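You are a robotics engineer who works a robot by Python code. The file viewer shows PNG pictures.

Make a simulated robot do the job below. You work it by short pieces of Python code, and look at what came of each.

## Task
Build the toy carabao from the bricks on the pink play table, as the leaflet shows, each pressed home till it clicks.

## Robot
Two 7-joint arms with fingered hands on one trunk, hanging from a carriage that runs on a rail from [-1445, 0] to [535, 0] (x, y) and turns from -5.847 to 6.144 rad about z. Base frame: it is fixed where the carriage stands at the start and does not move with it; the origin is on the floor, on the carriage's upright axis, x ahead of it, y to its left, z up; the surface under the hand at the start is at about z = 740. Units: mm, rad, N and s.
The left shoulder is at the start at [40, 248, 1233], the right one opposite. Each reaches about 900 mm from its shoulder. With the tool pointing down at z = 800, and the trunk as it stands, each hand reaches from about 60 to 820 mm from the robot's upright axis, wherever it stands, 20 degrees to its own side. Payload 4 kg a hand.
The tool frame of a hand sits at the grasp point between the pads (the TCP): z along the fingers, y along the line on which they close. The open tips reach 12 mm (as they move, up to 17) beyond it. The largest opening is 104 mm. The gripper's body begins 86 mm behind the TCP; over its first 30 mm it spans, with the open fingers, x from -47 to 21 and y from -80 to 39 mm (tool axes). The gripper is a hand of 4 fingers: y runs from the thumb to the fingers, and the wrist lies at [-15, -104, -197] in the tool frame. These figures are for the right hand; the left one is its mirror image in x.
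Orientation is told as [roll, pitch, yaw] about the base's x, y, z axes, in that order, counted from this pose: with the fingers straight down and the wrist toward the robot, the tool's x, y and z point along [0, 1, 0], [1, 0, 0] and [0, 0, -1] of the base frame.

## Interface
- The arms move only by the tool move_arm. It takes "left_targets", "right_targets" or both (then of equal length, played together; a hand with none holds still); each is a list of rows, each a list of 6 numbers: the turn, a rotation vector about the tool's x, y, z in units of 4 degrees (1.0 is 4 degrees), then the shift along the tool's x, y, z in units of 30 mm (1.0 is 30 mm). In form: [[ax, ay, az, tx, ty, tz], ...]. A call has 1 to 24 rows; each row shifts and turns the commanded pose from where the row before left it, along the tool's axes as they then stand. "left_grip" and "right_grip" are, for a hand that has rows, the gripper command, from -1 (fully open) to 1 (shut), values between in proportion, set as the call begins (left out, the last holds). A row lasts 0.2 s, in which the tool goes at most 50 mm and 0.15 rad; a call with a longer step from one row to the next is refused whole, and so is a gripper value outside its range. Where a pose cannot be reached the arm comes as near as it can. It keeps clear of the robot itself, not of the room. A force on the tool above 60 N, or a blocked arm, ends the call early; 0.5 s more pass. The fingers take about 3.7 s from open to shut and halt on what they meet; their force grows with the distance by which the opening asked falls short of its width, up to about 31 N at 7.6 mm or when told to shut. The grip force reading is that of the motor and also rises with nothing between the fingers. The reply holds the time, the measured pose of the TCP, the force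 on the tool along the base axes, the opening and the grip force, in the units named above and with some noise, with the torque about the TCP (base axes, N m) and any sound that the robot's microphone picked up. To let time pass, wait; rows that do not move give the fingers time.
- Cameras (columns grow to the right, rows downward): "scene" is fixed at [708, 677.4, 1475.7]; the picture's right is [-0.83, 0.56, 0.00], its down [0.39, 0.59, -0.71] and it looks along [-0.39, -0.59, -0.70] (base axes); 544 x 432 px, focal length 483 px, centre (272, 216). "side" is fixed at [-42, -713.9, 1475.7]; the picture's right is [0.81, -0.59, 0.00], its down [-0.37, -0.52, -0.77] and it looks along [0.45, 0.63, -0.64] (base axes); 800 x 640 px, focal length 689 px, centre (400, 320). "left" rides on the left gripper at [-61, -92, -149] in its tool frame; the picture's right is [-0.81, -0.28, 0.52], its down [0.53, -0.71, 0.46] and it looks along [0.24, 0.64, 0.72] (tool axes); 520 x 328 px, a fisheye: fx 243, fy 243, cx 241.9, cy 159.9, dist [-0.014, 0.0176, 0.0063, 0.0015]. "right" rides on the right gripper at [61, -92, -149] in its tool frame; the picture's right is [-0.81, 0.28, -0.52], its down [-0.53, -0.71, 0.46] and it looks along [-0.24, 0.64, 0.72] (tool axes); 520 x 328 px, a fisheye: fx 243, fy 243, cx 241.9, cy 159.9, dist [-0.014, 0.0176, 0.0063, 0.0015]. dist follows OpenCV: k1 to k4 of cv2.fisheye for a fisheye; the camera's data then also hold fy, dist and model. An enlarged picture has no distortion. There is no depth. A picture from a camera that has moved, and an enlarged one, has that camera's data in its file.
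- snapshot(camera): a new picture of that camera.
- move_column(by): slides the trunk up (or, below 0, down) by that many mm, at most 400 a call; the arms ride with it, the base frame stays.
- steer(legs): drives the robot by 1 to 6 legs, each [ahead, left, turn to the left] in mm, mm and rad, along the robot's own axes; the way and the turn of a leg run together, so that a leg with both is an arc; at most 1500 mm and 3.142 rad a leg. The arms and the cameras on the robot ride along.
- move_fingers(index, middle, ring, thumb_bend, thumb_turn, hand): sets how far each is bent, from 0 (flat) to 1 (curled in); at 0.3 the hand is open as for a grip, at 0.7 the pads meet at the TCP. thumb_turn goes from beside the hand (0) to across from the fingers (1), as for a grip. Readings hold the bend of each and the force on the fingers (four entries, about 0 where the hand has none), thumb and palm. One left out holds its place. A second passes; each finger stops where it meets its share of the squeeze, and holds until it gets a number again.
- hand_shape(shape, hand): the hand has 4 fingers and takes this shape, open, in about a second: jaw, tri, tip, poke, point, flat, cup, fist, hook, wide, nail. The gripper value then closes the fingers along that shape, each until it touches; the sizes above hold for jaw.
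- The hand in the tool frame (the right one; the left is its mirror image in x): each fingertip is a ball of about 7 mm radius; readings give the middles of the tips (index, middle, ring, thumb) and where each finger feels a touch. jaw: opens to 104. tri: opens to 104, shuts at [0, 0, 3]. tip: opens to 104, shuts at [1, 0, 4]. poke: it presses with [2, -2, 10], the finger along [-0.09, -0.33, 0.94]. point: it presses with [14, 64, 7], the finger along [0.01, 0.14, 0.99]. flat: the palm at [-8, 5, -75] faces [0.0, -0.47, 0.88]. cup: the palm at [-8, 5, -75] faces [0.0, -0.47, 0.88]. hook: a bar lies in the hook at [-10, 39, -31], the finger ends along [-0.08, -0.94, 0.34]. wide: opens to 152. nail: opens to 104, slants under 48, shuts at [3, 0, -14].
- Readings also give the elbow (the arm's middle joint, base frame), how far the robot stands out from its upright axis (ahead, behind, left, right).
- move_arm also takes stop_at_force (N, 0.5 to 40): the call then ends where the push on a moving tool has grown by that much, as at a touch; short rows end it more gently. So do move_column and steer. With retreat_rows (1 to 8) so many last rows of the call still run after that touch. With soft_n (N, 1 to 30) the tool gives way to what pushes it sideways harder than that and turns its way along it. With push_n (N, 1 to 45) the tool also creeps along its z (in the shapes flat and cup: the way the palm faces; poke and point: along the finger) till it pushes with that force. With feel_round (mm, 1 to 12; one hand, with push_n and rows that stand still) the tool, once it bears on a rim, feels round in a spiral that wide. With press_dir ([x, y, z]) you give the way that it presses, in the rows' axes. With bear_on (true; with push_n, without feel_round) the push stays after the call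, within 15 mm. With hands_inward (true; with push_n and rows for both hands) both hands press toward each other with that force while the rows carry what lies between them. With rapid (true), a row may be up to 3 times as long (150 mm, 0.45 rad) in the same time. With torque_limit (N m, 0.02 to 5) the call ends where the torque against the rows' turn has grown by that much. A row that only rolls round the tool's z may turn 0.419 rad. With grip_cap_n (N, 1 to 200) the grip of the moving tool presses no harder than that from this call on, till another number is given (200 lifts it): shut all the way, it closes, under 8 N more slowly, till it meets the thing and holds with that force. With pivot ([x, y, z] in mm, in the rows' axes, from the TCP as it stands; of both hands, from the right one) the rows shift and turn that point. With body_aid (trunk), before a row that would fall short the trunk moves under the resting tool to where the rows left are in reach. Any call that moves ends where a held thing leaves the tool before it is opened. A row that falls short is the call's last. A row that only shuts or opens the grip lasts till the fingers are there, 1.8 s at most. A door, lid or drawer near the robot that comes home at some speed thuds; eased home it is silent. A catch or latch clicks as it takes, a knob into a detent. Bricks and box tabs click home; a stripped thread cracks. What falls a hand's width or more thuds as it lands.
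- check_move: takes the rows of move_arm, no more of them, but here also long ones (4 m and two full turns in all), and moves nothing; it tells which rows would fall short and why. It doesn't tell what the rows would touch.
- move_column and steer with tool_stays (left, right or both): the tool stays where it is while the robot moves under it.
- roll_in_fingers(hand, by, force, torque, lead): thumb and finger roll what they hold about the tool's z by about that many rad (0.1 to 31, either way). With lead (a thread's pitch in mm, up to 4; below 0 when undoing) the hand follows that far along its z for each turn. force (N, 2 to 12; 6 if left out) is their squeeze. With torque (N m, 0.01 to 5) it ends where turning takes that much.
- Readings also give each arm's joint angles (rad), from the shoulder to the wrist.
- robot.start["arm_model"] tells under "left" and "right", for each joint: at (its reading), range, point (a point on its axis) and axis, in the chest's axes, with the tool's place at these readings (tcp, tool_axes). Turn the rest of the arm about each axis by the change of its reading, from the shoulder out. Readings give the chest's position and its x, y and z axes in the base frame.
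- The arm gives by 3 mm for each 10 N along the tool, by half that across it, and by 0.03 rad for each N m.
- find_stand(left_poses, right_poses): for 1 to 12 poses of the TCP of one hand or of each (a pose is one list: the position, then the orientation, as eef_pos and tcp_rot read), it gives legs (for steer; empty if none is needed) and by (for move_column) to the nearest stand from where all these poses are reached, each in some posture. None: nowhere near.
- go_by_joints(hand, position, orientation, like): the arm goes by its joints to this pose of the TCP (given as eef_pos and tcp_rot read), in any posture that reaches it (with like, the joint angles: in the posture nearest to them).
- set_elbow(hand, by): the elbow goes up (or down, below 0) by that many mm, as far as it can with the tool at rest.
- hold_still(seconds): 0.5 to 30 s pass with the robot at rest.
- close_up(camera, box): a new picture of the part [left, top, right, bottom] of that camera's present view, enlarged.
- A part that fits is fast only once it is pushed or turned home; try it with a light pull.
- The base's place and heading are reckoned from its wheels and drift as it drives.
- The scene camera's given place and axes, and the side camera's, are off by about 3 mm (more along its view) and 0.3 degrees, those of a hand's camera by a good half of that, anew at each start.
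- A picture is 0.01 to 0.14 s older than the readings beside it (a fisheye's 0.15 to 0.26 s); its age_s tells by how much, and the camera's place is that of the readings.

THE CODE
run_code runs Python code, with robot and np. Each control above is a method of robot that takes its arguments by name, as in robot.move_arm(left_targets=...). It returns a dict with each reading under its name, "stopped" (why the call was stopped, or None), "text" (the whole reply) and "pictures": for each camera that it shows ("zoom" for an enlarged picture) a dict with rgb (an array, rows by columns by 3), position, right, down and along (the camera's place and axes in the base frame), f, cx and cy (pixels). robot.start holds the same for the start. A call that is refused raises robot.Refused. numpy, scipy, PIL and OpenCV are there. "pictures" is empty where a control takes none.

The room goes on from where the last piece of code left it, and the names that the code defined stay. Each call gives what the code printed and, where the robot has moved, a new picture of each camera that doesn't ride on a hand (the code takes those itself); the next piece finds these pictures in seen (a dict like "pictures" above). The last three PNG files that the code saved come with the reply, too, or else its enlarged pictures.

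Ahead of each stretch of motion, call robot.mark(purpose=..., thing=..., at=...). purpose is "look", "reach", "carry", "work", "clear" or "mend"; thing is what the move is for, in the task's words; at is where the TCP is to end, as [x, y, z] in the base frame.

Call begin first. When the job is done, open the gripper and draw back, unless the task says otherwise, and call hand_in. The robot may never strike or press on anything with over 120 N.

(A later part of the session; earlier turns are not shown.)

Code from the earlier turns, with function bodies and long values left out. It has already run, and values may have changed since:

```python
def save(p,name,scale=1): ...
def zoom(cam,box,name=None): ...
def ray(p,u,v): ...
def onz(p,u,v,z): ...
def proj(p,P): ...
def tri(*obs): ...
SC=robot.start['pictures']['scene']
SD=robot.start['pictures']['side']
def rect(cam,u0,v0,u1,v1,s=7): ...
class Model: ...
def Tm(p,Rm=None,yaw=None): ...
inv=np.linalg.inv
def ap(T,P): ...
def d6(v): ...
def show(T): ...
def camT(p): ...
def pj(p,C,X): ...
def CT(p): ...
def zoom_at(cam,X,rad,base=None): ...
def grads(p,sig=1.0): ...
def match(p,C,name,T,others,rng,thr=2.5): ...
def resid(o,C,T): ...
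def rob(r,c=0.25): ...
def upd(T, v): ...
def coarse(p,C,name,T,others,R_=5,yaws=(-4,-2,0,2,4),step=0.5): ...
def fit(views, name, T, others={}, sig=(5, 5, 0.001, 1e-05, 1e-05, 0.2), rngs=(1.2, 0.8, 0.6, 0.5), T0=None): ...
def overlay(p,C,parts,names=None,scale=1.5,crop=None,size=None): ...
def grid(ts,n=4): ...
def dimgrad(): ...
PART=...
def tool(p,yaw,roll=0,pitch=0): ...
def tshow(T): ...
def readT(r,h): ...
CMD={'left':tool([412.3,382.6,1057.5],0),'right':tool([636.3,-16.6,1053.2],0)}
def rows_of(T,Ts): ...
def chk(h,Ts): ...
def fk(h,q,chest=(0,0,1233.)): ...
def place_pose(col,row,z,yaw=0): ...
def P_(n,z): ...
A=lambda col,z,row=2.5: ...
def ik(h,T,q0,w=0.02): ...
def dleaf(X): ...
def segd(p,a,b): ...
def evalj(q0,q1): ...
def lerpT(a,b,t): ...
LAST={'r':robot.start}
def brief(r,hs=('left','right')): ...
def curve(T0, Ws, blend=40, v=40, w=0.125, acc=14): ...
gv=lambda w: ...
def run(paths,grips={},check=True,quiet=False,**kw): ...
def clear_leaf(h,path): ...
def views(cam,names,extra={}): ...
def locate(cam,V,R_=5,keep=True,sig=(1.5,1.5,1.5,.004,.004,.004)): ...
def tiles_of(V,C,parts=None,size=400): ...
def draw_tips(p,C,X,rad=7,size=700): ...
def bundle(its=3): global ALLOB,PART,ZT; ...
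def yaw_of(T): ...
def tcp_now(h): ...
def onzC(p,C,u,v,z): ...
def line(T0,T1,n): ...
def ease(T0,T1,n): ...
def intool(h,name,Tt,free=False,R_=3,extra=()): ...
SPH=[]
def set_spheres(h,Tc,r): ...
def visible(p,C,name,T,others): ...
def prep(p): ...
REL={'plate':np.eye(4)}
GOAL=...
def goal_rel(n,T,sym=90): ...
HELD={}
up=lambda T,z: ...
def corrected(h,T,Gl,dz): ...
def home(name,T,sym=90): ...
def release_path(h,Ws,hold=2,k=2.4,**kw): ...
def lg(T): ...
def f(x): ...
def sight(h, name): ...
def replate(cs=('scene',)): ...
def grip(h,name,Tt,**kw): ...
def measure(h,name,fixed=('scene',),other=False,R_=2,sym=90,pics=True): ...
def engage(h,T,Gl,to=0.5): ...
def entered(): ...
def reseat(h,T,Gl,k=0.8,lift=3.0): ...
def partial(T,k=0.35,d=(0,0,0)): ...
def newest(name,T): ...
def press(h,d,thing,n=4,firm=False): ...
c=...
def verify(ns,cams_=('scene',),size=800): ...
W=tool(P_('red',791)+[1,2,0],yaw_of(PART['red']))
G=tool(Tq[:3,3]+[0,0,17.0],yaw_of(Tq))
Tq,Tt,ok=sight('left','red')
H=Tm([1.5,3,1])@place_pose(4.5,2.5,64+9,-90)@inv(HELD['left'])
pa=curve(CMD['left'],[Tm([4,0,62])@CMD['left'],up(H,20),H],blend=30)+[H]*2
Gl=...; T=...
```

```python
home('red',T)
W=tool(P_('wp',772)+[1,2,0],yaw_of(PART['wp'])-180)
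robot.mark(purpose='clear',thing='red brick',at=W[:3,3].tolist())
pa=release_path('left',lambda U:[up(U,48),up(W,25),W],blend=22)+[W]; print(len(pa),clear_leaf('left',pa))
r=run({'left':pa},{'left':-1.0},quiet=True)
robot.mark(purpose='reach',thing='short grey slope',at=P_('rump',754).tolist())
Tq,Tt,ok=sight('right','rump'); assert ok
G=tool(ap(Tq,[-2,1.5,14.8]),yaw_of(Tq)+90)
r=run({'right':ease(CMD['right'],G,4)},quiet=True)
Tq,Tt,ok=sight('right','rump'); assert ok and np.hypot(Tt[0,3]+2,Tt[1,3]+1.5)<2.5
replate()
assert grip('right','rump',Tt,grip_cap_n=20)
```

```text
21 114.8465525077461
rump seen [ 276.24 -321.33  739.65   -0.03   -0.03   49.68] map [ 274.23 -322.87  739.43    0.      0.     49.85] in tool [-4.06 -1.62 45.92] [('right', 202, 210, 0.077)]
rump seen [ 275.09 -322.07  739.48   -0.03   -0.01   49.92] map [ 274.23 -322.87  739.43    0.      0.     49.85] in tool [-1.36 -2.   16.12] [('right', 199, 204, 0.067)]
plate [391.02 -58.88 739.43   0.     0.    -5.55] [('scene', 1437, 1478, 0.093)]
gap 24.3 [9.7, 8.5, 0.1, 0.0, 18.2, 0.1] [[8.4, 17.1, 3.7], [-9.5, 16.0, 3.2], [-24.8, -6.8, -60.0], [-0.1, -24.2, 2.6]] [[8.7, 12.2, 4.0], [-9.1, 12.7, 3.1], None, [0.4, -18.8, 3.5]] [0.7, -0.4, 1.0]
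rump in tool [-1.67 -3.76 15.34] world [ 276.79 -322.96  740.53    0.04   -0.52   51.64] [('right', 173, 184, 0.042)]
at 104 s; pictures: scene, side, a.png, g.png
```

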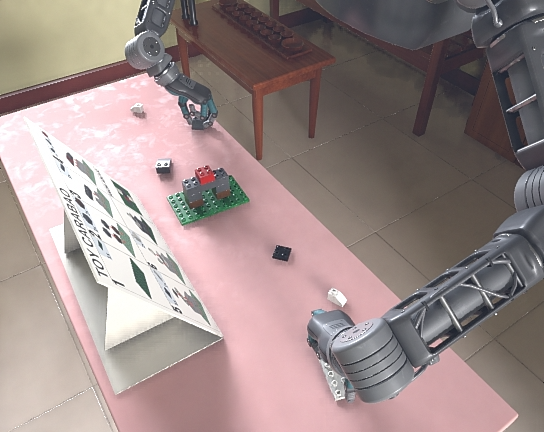

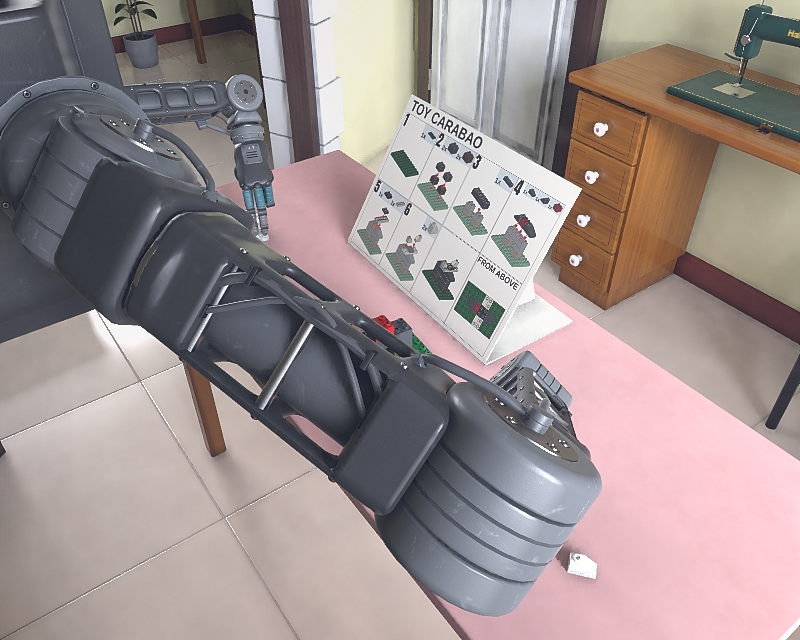

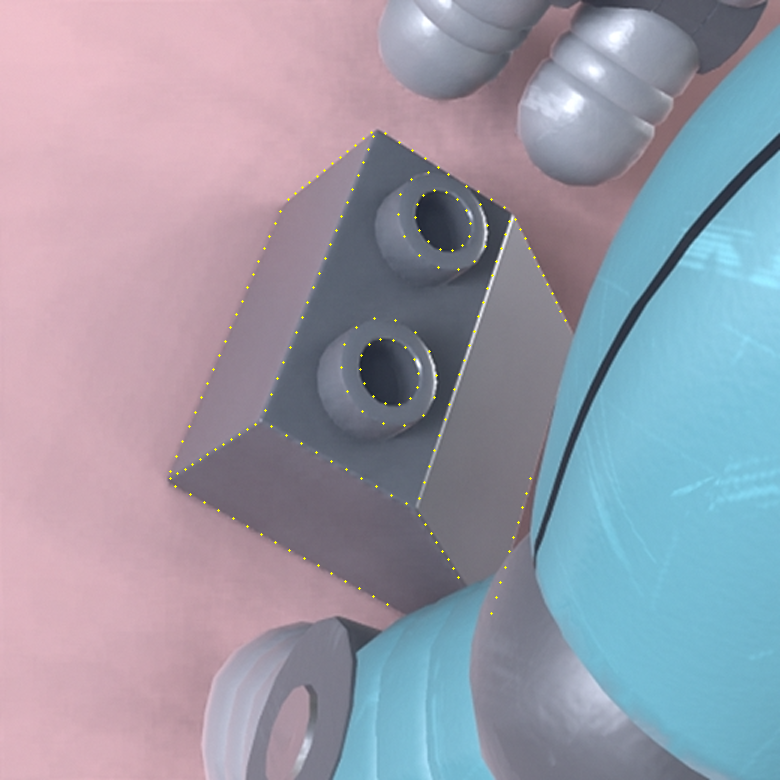

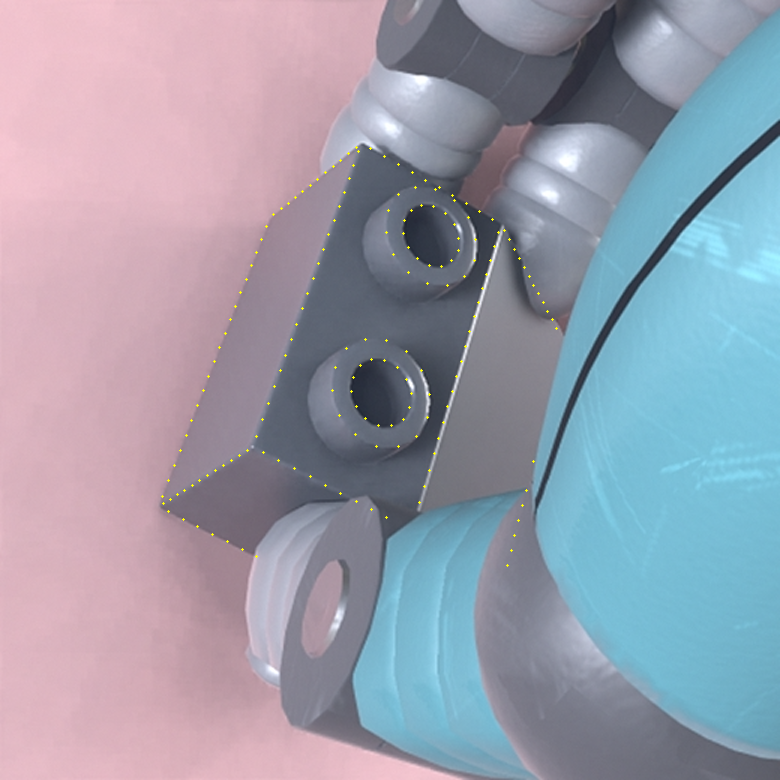

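```python
H=Tm([1.2,-.6,1.5])@place_pose(6.5+4.5/16,2.5,64+9,0)@inv(HELD['right']); print(tshow(H))
pa=curve(CMD['right'],[up(CMD['right'],35),Tm([-2,-55,22])@H,up(H,20),H],blend=30)+[H]*2; print([tshow(x)[[0,1,2,5]].round().tolist() for x in pa],clear_leaf('right',pa))
robot.mark(purpose='carry',thing='short grey slope',at=(H[:3,3]+[-4.5,0,-9]).tolist())
r=run({'right':pa},quiet=True)
T,Gl=measure('right','rump'); Ts=newest('rump',T)
```

```text
[427.49 -59.13 829.29   0.53  -0.19  82.84]
[[274.0, -323.0, 763.0, 140.0], [275.0, -322.0, 782.0, 139.0], [289.0, -303.0, 797.0, 134.0], [306.0, -279.0, 804.0, 128.0], [324.0, -255.0, 811.0, 121.0], [341.0, -230.0, 818.0, 114.0], [359.0, -206.0, 825.0, 108.0], [376.0, -182.0, 832.0, 101.0], [394.0, -158.0, 839.0, 95.0], [411.0, -134.0, 846.0, 88.0], [425.0, -102.0, 850.0, 83.0], [427.0, -70.0, 848.0, 83.0], [427.0, -59.0, 836.0, 83.0], [427.0, -59.0, 829.0, 83.0], [427.0, -59.0, 829.0, 83.0], [427.0, -59.0, 829.0, 83.0]] 94.11732794634872
fit [('right', 'plate', 184, 0.04), ('right', 'rump', 175, 0.08), ('scene', 'plate', 1337, 0.09), ('scene', 'rump', 56, 0.09), ('right', 'plate', 1105, 0.1)]
plate [391.03 -58.99 739.43   0.     0.    -5.49] moved [ 0.01 -0.11  0.06]
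tcp by vision [426.99 -57.95 827.69   0.6   -0.69  83.02] minus cmd [-0.51  1.18 -1.6 ] in tool [-1.71 -4.01 15.39]
rump minus goal (base axes, mm, deg): [ 5.17  0.13  8.81  0.39 -0.21 -0.24]
scene alone minus fit [ 0.04 -0.05  0.    0.    0.   -0.2 ] [('scene', 53, 62, 0.083)]
at 107 s; pictures: scene, side, a.png
```

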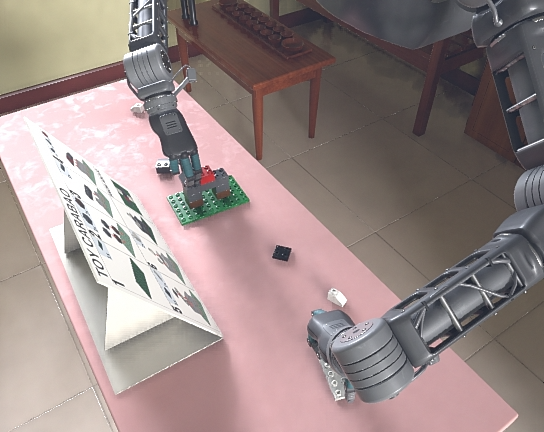

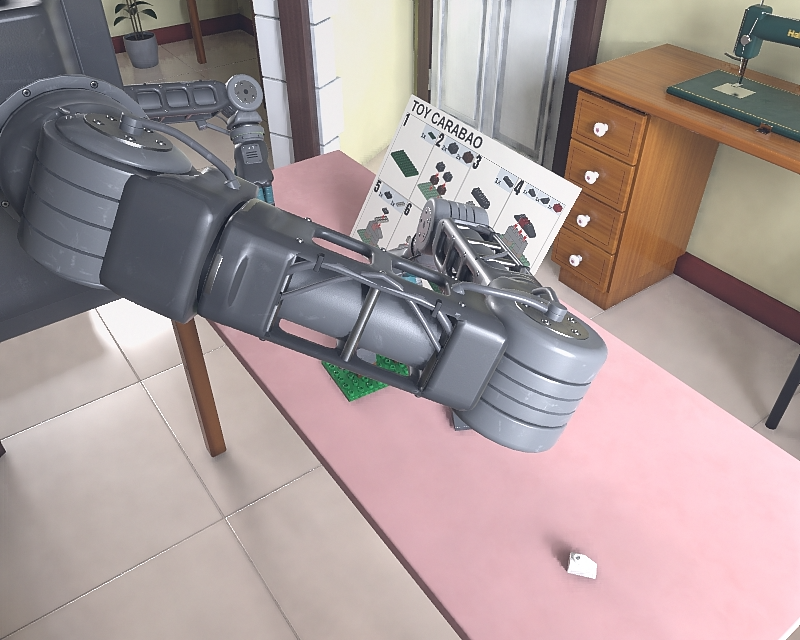

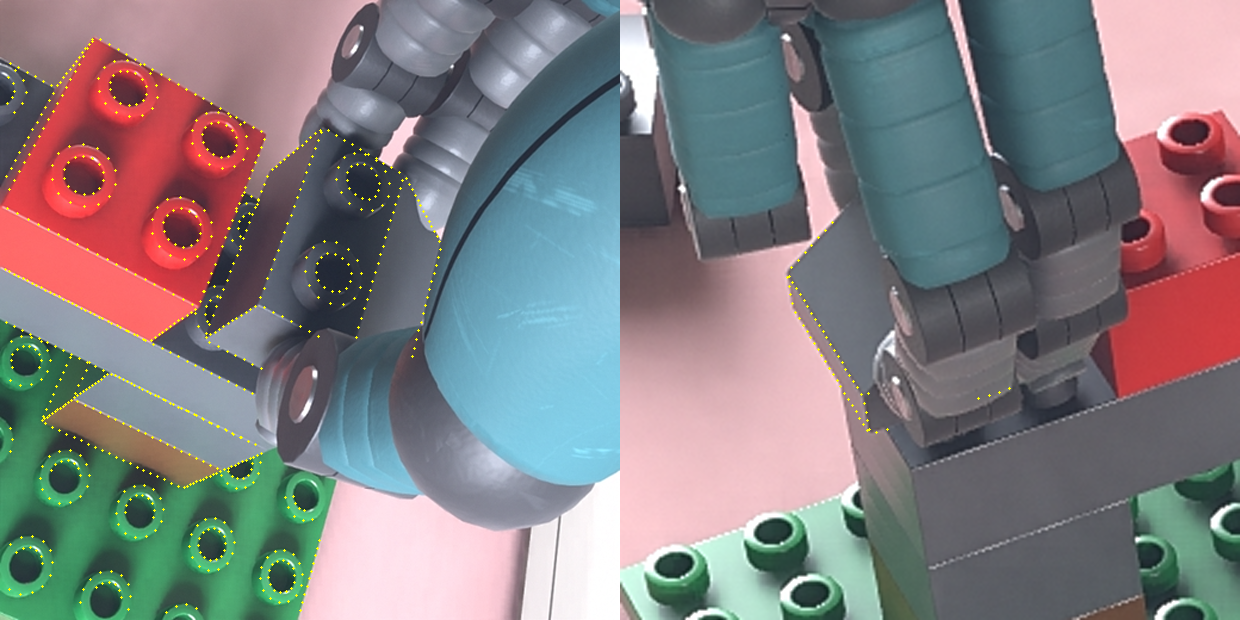

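```python
def engage2(h,T,Gl,to=0.5):
    z0=T[2,3]-Gl[2,3]; H=corrected(h,T,Gl,0)
    pa=[lerpT(CMD[h],up(H,z0-1),.6),up(H,z0-1),up(H,max(5.5,z0-2.5))]+line(up(H,5.5),up(H,to),3)+[up(H,to)]*2
    r=run({h:pa},check=False,quiet=True); print('force',r.get(h+'_mean force'),r[h+'_wrist_torque'],'heard',r.get('heard')); return r
engage2('right',T,Gl); T,Gl=measure('right','rump')
if entered():
    press('right',7.5,'short grey slope'); T,Gl=measure('right','rump')
```

```text
force [-1.16, -1.12, 6.51] [-0.03, 0.03, -0.03] heard None
fit [('right', 'plate', 219, 0.04), ('right', 'rump', 151, 0.08), ('scene', 'plate', 1349, 0.09), ('scene', 'rump', 57, 0.09), ('right', 'plate', 1103, 0.1)]
plate [390.23 -59.04 739.43   0.     0.    -5.61] moved [-0.8  -0.05 -0.12]
tcp by vision [421.06 -59.22 822.2    0.73  -0.35  83.01] minus cmd [-1.31 -0.08  1.24] in tool [-1.47 -4.27 14.9 ]
rump minus goal (base axes, mm, deg): [-0.25 -1.36  3.83  0.17  0.13  0.09]
at 111 s; pictures: scene, side, a.png
```

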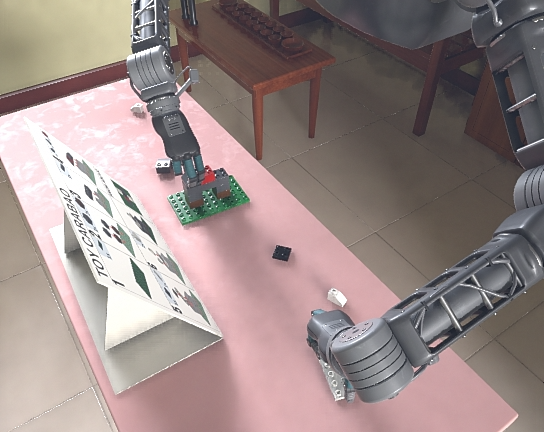

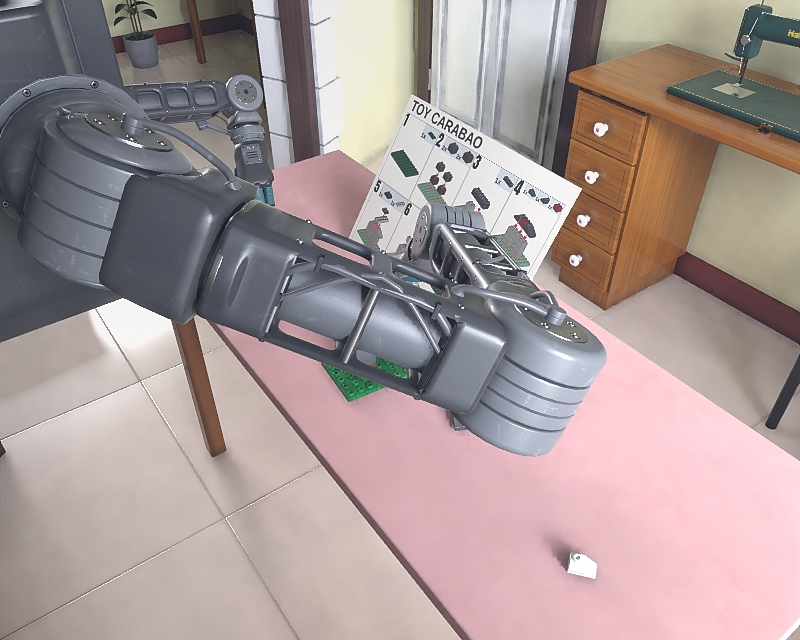

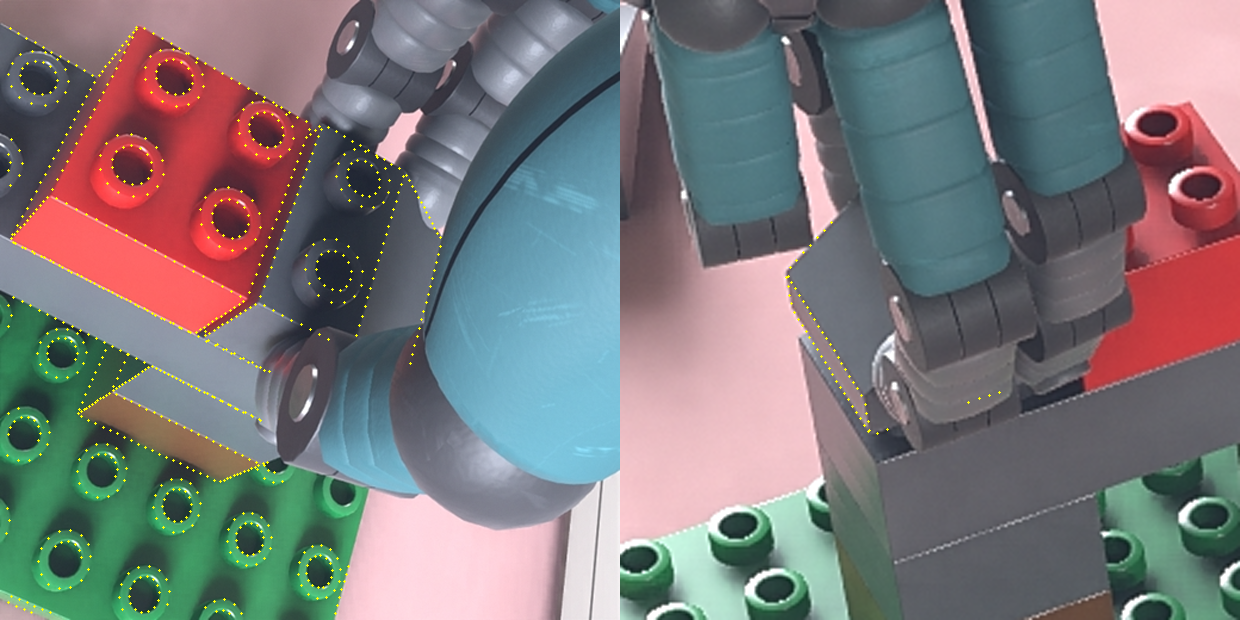

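```python
robot.mark(purpose='work',thing='short grey slope',at=CMD['right'][:3,3].tolist())
LAST['m']['err'][1]*=.8
reseat('right',T,Gl,lift=3.4); T,Gl=measure('right','rump')
if entered():
    press('right',7.5,'short grey slope'); T,Gl=measure('right','rump')
```

```text
force [-0.67, -1.04, 4.04] [-0.02, -0.01, -0.04] heard None
fit [('right', 'plate', 197, 0.03), ('right', 'rump', 149, 0.06), ('scene', 'plate', 1355, 0.09), ('scene', 'rump', 55, 0.09), ('right', 'plate', 1090, 0.1)]
plate [389.93 -59.17 739.43   0.     0.    -5.55] moved [-0.3  -0.13  0.06]
tcp by vision [421.22 -57.88 821.66   0.78  -0.29  82.94] minus cmd [-1.42  0.18  0.7 ] in tool [-1.57 -4.1  15.24]
rump minus goal (base axes, mm, deg): [ 0.29  0.23  2.95 -0.46 -0.22  0.18]
force [-1.93, -2.01, 11.91] [-0.05, 0.04, -0.02] [10.4, 8.3, 0.1, 0.0, 20.8, 0.0] HEARD click
fit [('right', 'plate', 200, 0.08), ('right', 'rump', 136, 0.07), ('scene', 'plate', 1361, 0.09), ('scene', 'rump', 50, 0.1), ('right', 'plate', 1084, 0.1)]
plate [390.07 -59.07 739.43   0.     0.    -5.52] moved [0.14 0.1  0.03]
tcp by vision [421.56 -57.58 817.82   0.65  -0.42  82.96] minus cmd [-1.08  0.47  4.35] in tool [-1.38 -4.19 14.75]
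rump minus goal (base axes, mm, deg): [ 0.33  0.37 -0.41 -0.07 -0.16  0.16]
at 114 s; pictures: scene, side, a.png
```

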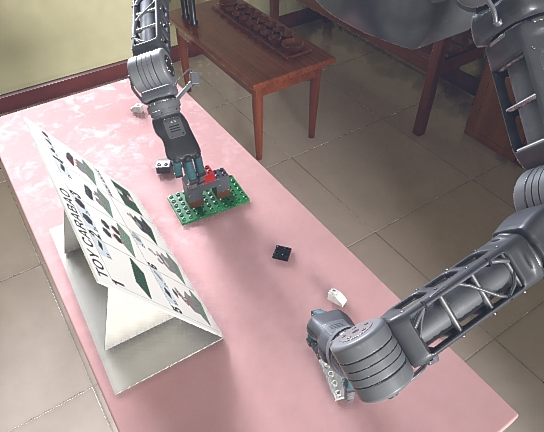

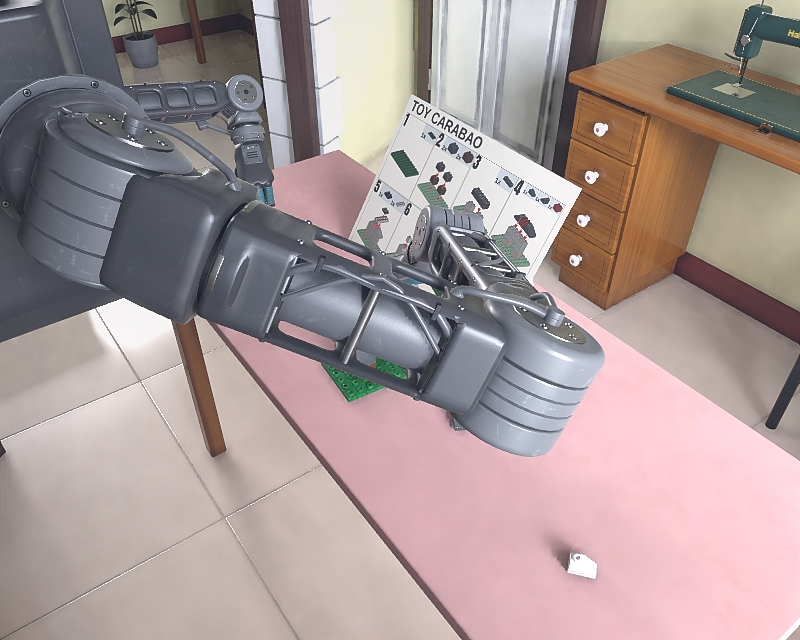

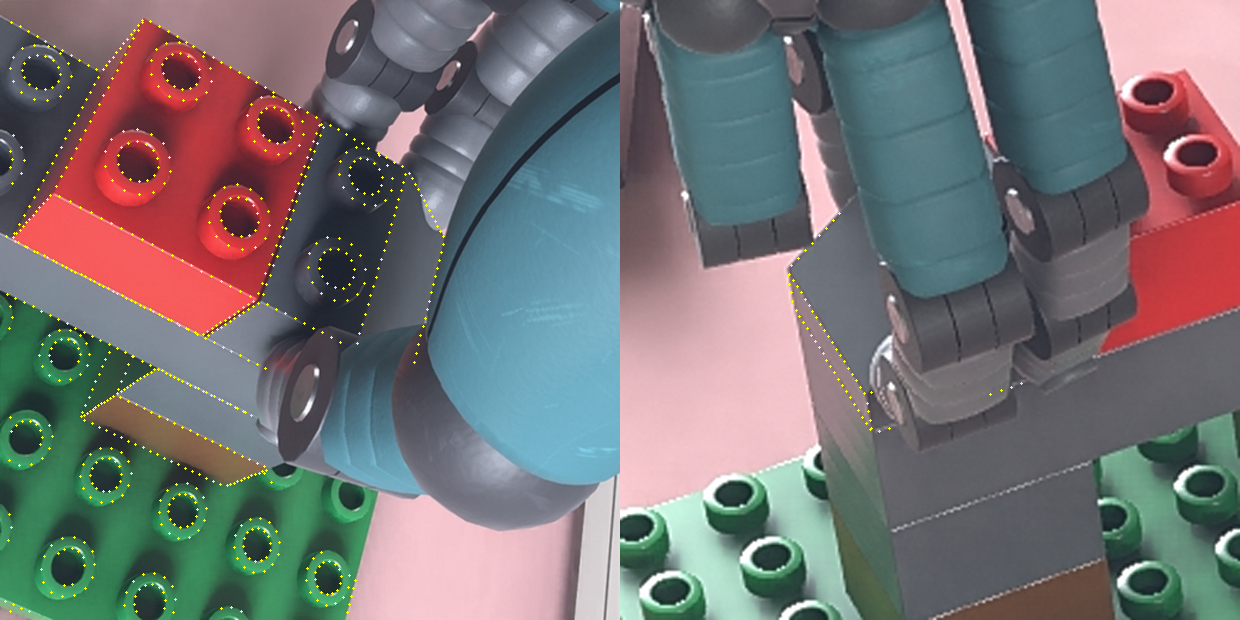

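```python
home('rump',T)
W=tool(ap(PART['head'],[-8.5,-2.5,49])+[1,0,0],yaw_of(PART['head'])+270)
robot.mark(purpose='clear',thing='short grey slope',at=W[:3,3].tolist())
pa=release_path('right',lambda U:[up(U,42),Tm([0,-60,38])@U@Tm([0,0,0],yaw=-14),up(W,12),W],blend=22)+[W]*2; print([tshow(x)[[0,1,2,5]].round().tolist() for x in pa],clear_leaf('right',pa))
r=run({'right':pa},{'right':gv(54)},quiet=True)
robot.mark(purpose='reach',thing='long grey slope',at=up(W,-34)[:3,3].tolist())
Tq,Tt,ok=sight('right','head'); assert ok
G=tool(ap(Tq,[-8,-2.5,15.3]),yaw_of(Tq)+270)
r=run({'right':ease(CMD['right'],G,4)},quiet=True)
Tq,Tt,ok=sight('right','head'); assert ok and np.hypot(Tt[0,3]-8,Tt[1,3]+2.5)<2.5
replate()
assert grip('right','head',Tt,grip_cap_n=20)
```

```text
[[423.0, -58.0, 818.0, 83.0], [423.0, -58.0, 818.0, 83.0], [423.0, -58.0, 818.0, 83.0], [423.0, -58.0, 825.0, 83.0], [423.0, -58.0, 845.0, 83.0], [423.0, -78.0, 859.0, 88.0], [423.0, -107.0, 857.0, 95.0], [423.0, -126.0, 852.0, 101.0], [423.0, -137.0, 845.0, 108.0], [424.0, -149.0, 838.0, 115.0], [424.0, -161.0, 831.0, 122.0], [425.0, -172.0, 824.0, 128.0], [425.0, -184.0, 817.0, 135.0], [425.0, -196.0, 810.0, 142.0], [426.0, -206.0, 804.0, 148.0], [426.0, -212.0, 795.0, 151.0], [426.0, -212.0, 788.0, 151.0], [426.0, -212.0, 788.0, 151.0], [426.0, -212.0, 788.0, 151.0]] 70.02468946438482
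head seen [ 424.87 -220.34  739.98    0.     -0.01 -118.83] map [ 423.16 -220.37  739.43    0.      0.   -118.61] in tool [ 7.93 -3.95 47.63] [('right', 183, 228, 0.026)]
head seen [ 425.69 -218.78  738.75    0.02   -0.01 -118.71] map [ 423.16 -220.37  739.43    0.      0.   -118.61] in tool [ 7.81 -2.99 15.87] [('right', 152, 188, 0.055)]
plate [390.05 -59.   739.43   0.     0.    -5.57] [('scene', 1430, 1478, 0.093)]
gap 23.9 [10.5, 8.3, 0.0, 0.0, 18.6, 0.1] [[8.6, 18.4, 3.5], [-8.7, 17.7, 2.2], [-25.2, -6.2, -61.5], [-0.9, -23.5, 3.3]] [[8.6, 12.8, 3.1], [-9.6, 13.2, 3.1], None, [1.1, -17.8, 3.3]] [0.1, 0.5, -0.1]
head in tool [ 7.82 -3.2  15.84] world [ 425.93 -218.96  738.78    0.63   -0.15 -116.47] [('right', 131, 165, 0.055)]
at 123 s; pictures: scene, side, a.png, g.png
```

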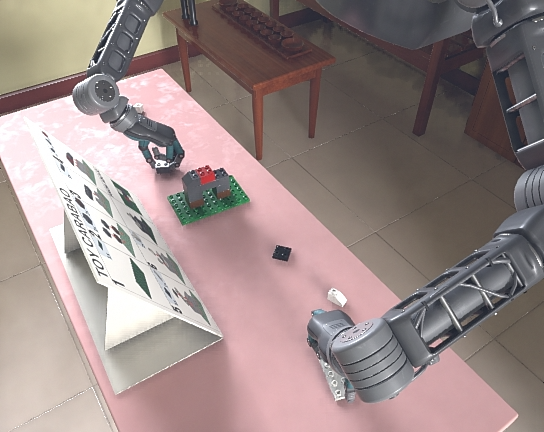

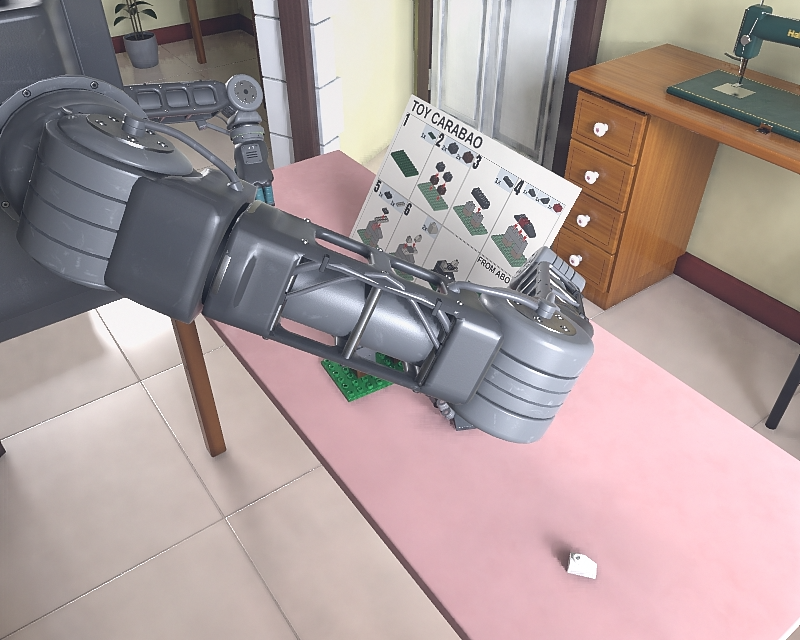

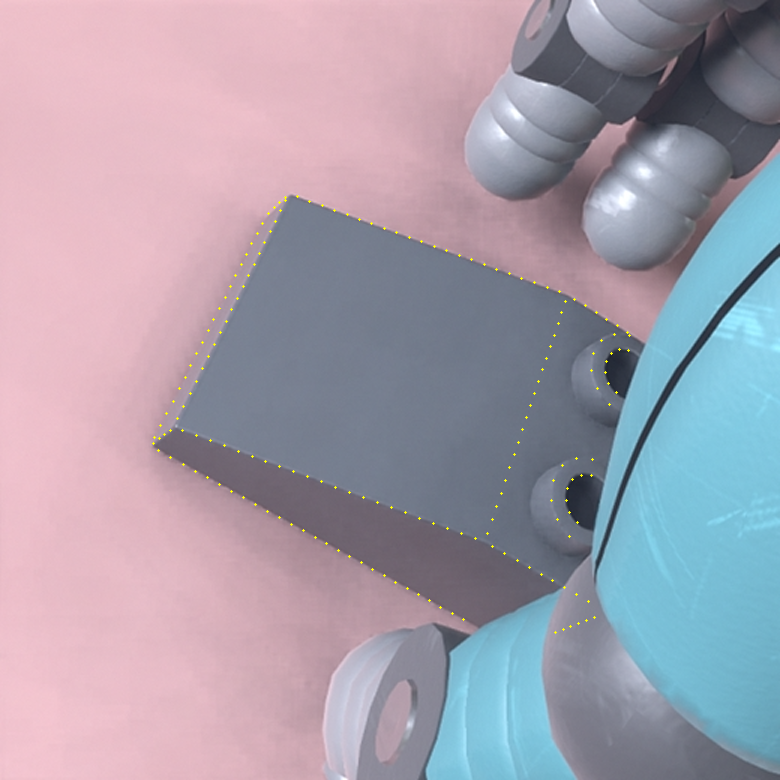

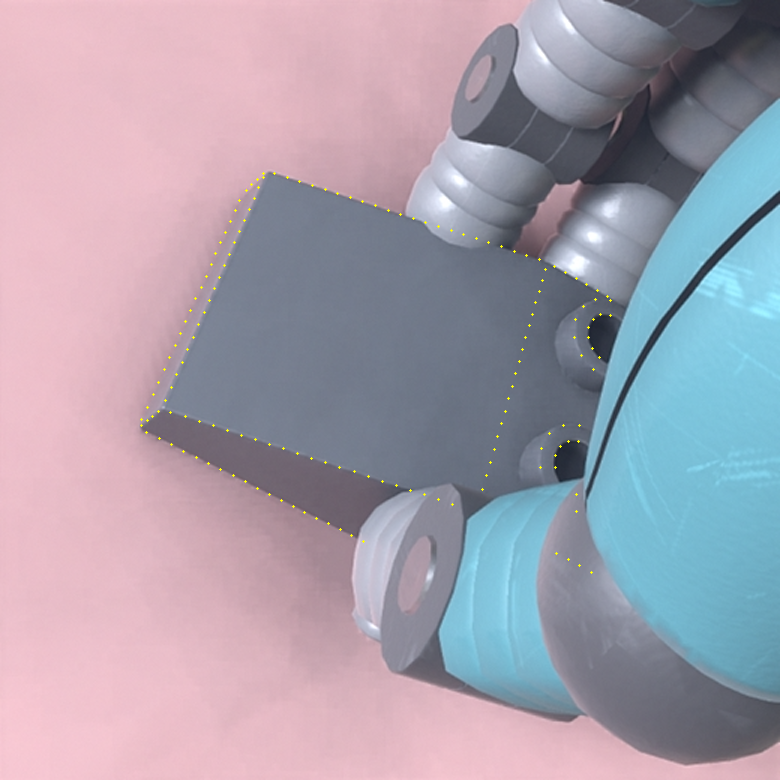

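```python
H=Tm([1.2,-.6,1.5])@place_pose(2-4.5/16,2.5,64+9,180)@inv(HELD['right']); print(tshow(H))
pa=curve(CMD['right'],[up(CMD['right'],35),Tm([3,-55,22])@H@Tm([0,0,0],yaw=-10),up(H,20),H],blend=30)+[H]*2; print([tshow(x)[[0,1,2,5]].round().tolist() for x in pa],clear_leaf('right',pa))
robot.mark(purpose='carry',thing='long grey slope',at=(H[:3,3]+[4.5,0,-9]).tolist())
r=run({'right':pa},quiet=True)
T,Gl=measure('right','head'); Ts=newest('head',T)
```

```text
[355.08 -53.25 829.81  -0.19  -0.35  82.22]
[[428.0, -212.0, 763.0, 151.0], [427.0, -212.0, 783.0, 151.0], [420.0, -201.0, 798.0, 145.0], [412.0, -189.0, 805.0, 138.0], [404.0, -177.0, 812.0, 131.0], [396.0, -165.0, 819.0, 124.0], [388.0, -153.0, 826.0, 118.0], [380.0, -141.0, 833.0, 111.0], [372.0, -129.0, 840.0, 104.0], [364.0, -117.0, 847.0, 97.0], [358.0, -97.0, 851.0, 90.0], [356.0, -65.0, 850.0, 84.0], [355.0, -53.0, 836.0, 82.0], [355.0, -53.0, 830.0, 82.0], [355.0, -53.0, 830.0, 82.0], [355.0, -53.0, 830.0, 82.0]] 60.258901100786076
fit [('right', 'plate', 682, 0.08), ('right', 'head', 135, 0.11), ('scene', 'plate', 1337, 0.09), ('scene', 'head', 103, 0.09), ('right', 'plate', 1096, 0.1)]
plate [390.1  -59.07 739.43   0.     0.    -5.52] moved [ 0.05 -0.07  0.05]
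tcp by vision [354.16 -53.55 828.74  -0.13  -0.28  82.63] minus cmd [-0.92 -0.3  -1.07] in tool [ 7.48 -3.78 15.77]
head minus goal (base axes, mm, deg): [-3.98 -1.04  9.5  -1.01 -0.97 -0.5 ]
scene alone minus fit [ 0.04 -0.05  0.01  0.    0.    0.06] [('scene', 104, 114, 0.084)]
at 126 s; pictures: scene, side, a.png
```

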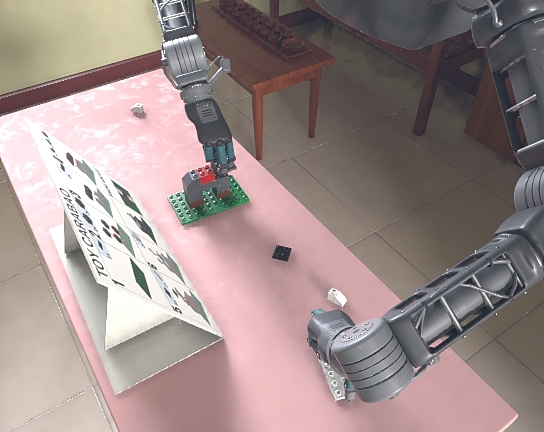

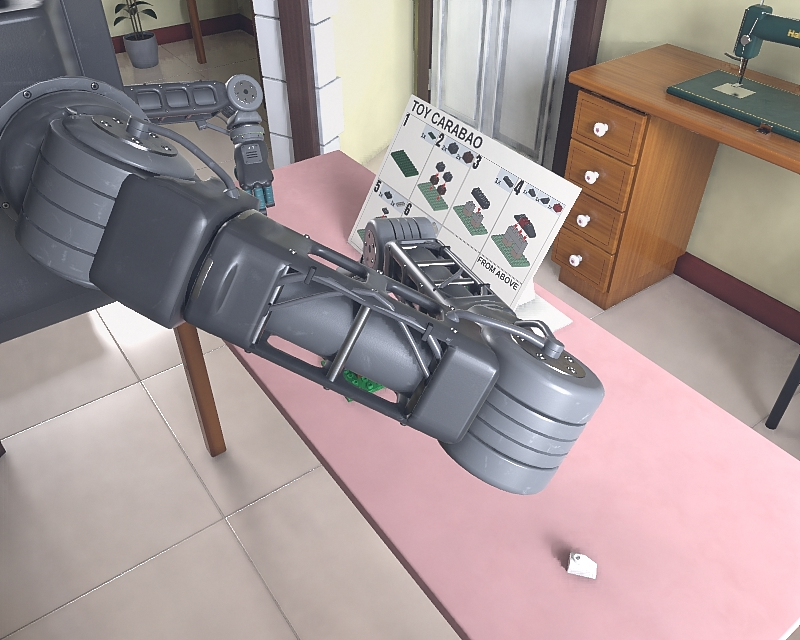

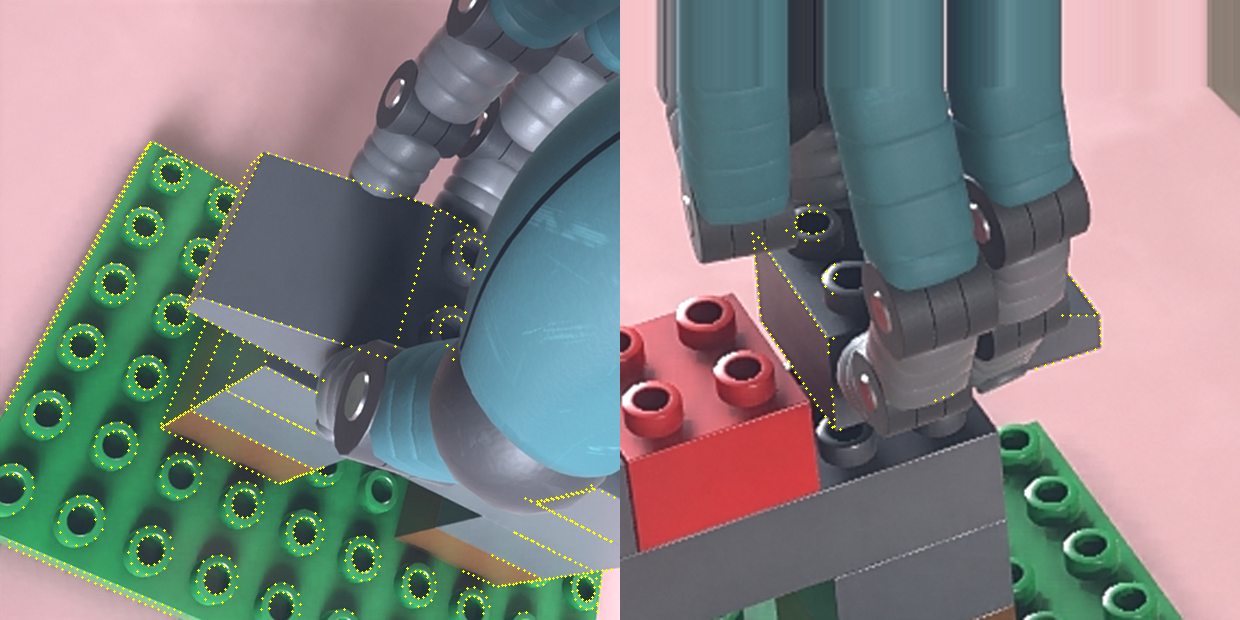

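```python
def closer(h,T,Gl,dz=6.3):
    H=corrected(h,T,Gl,dz); run({h:ease(CMD[h],H,2)+[H]},check=False,quiet=True)
def engage3(h,T,Gl,to=0.5,k=.85):
    z0=T[2,3]-Gl[2,3]; H=corrected(h,T,Gl,0); H=lerpT(up(CMD[h],-z0),H,k)
    pa=[up(H,z0-.4)]+line(up(H,z0-.4),up(H,to),4)+[up(H,to)]*2
    r=run({h:pa},check=False,quiet=True); print('force',r.get(h+'_mean force'),r[h+'_wrist_torque'],'heard',r.get('heard')); return r
closer('right',T,Gl); T,Gl=measure('right','head')
engage3('right',T,Gl); T,Gl=measure('right','head')
if entered():
    press('right',7.5,'long grey slope'); T,Gl=measure('right','head')
```

```text
fit [('right', 'plate', 668, 0.08), ('right', 'head', 131, 0.1), ('scene', 'plate', 1337, 0.09), ('scene', 'head', 94, 0.09), ('right', 'plate', 1143, 0.1)]
plate [390.09 -59.07 739.43   0.     0.    -5.51] moved [-0.01  0.    0.01]
tcp by vision [358.03 -51.83 825.96   0.8   -1.17  82.89] minus cmd [-1.29  0.6  -0.55] in tool [ 7.46 -3.8  15.75]
head minus goal (base axes, mm, deg): [-0.3   0.9   6.82 -0.12 -0.13 -0.28]
force [-0.92, -0.94, 5.54] [-0.06, 0.03, 0.06] heard None
fit [('right', 'plate', 664, 0.07), ('right', 'head', 135, 0.11), ('scene', 'plate', 1371, 0.09), ('scene', 'head', 81, 0.09), ('right', 'plate', 1131, 0.1)]
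plate [390.21 -58.84 739.43   0.     0.    -5.66] moved [ 0.12  0.23 -0.15]
tcp by vision [358.92 -52.38 821.95   1.26  -1.37  82.96] minus cmd [-0.68  0.8   1.77] in tool [ 7.82 -3.92 15.29]
head minus goal (base axes, mm, deg): [-0.   -0.01  3.32 -0.28  0.56 -0.54]
force [-1.4, -2.66, 14.8] [-0.16, 0.04, -0.02] [11.0, 9.4, 0.0, 0.0, 22.9, 0.0] HEARD click
fit [('right', 'plate', 638, 0.07), ('right', 'head', 132, 0.09), ('scene', 'plate', 1377, 0.09), ('scene', 'head', 80, 0.11), ('right', 'plate', 1117, 0.1)]
plate [390.19 -58.85 739.43   0.     0.    -5.67] moved [-0.02 -0.01 -0.01]
tcp by vision [359.07 -52.11 818.09   1.16  -1.4   82.89] minus cmd [-0.53  1.07  5.41] in tool [ 7.98 -4.27 14.53]
head minus goal (base axes, mm, deg): [-0.01 -0.07  0.2  -1.28  0.38 -0.29]
at 135 s; pictures: scene, side, a.png
```

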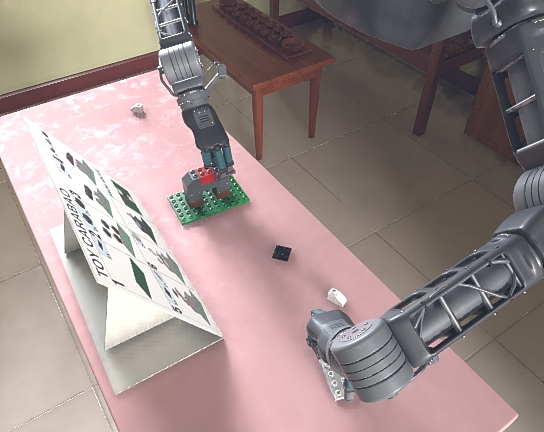

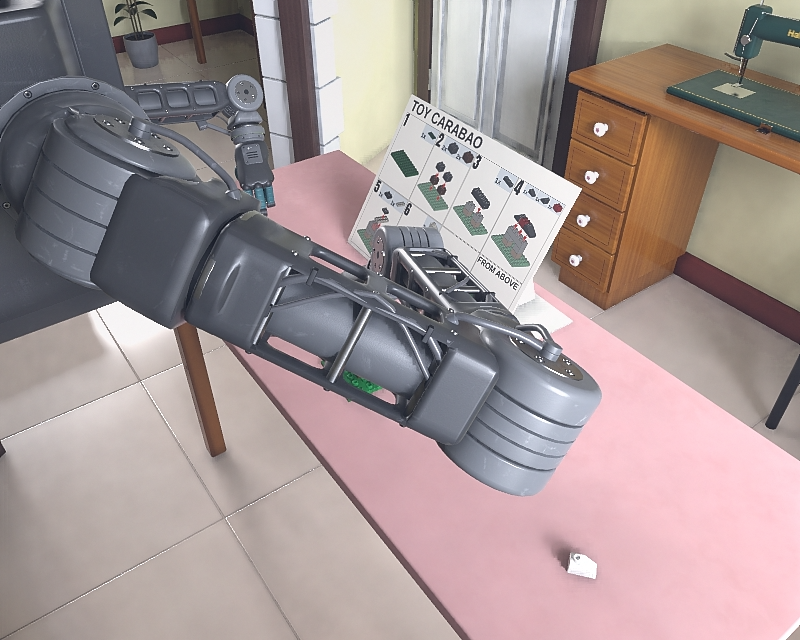

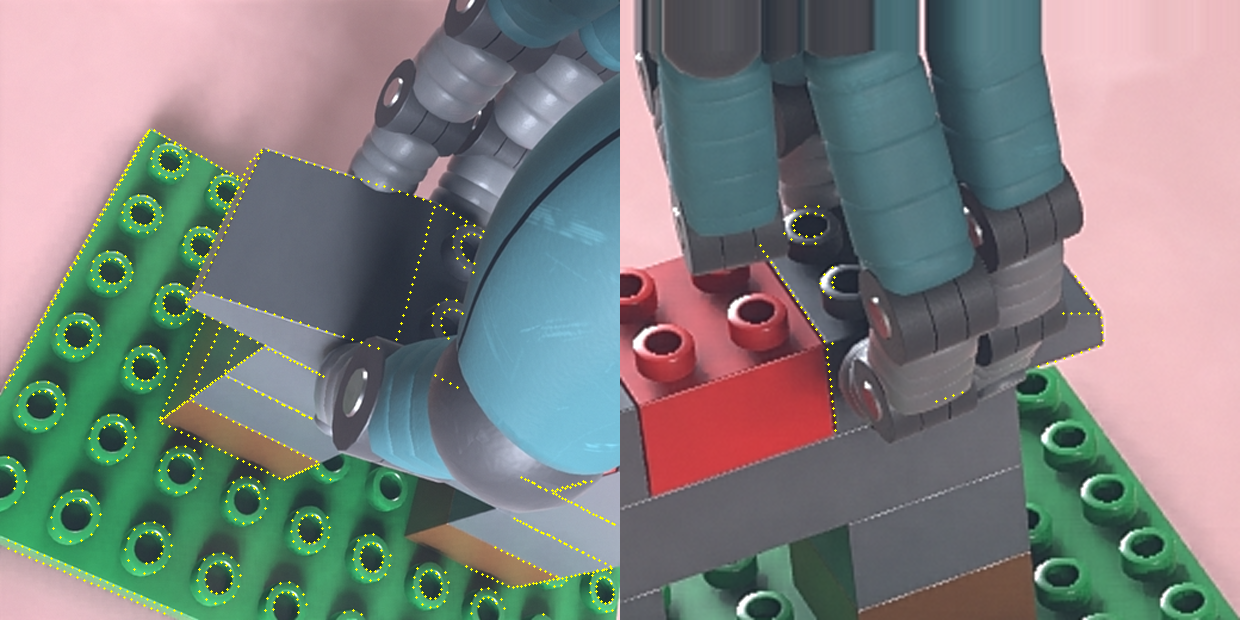

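```python
home('head',T)
W=tool([368,-255,845],40)
robot.mark(purpose='clear',thing='long grey slope',at=W[:3,3].tolist())
pa=release_path('right',lambda U:[up(U,46),W],blend=22)+[W]
r=run({'right':pa},{'right':gv(54)},quiet=True)
replate(); verify(['body','red','rump','head'],('scene','right'))
Tq,Tt,ok=sight('left','wp'); print(r['left_fingertips'],r['left_finger_gap'],r['left_bend'],tshow(CMD['left']))
Tc,b=tcp_now('left'); save(b,'l.png',2)
```

```text
plate [389.71 -58.78 739.43   0.     0.    -5.6 ] [('scene', 1435, 1481, 0.091)]
body [-0.1   0.03  0.1  -0.06 -0.1   0.09] [('scene', 193, 202, 0.09), ('right', 107, 158, 0.085)]
red [ 0.07  0.19 -0.06 -0.03 -0.12  0.33] [('scene', 224, 228, 0.092), ('right', 210, 222, 0.081)]
rump [ 0.34  0.07 -0.02  0.12 -0.21  0.12] [('scene', 208, 216, 0.101), ('right', 160, 189, 0.083)]
head [-0.13  0.15 -0.06  0.28  0.08  0.11] [('scene', 198, 223, 0.09), ('right', 215, 245, 0.08)]
wp seen [418.14 416.56 741.09  -0.01  -0.01  72.78] map [415.62 414.95 739.43   0.     0.    72.75] in tool [ 0.25 -1.77 31.68] [('left', 495, 551, 0.066)]
[[-9.2, 58.2, 2.2], [9.1, 58.9, 4.4], [24.4, -6.6, -55.7], [0.0, -59.4, 1.5]] 95.3 [0.31, 0.3, 0.95, 0.35, 0.97] [ 416.62  416.95  772.      0.      0.   -107.25]
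at 140 s; pictures: scene, side, v.png, a.png, l.png
```

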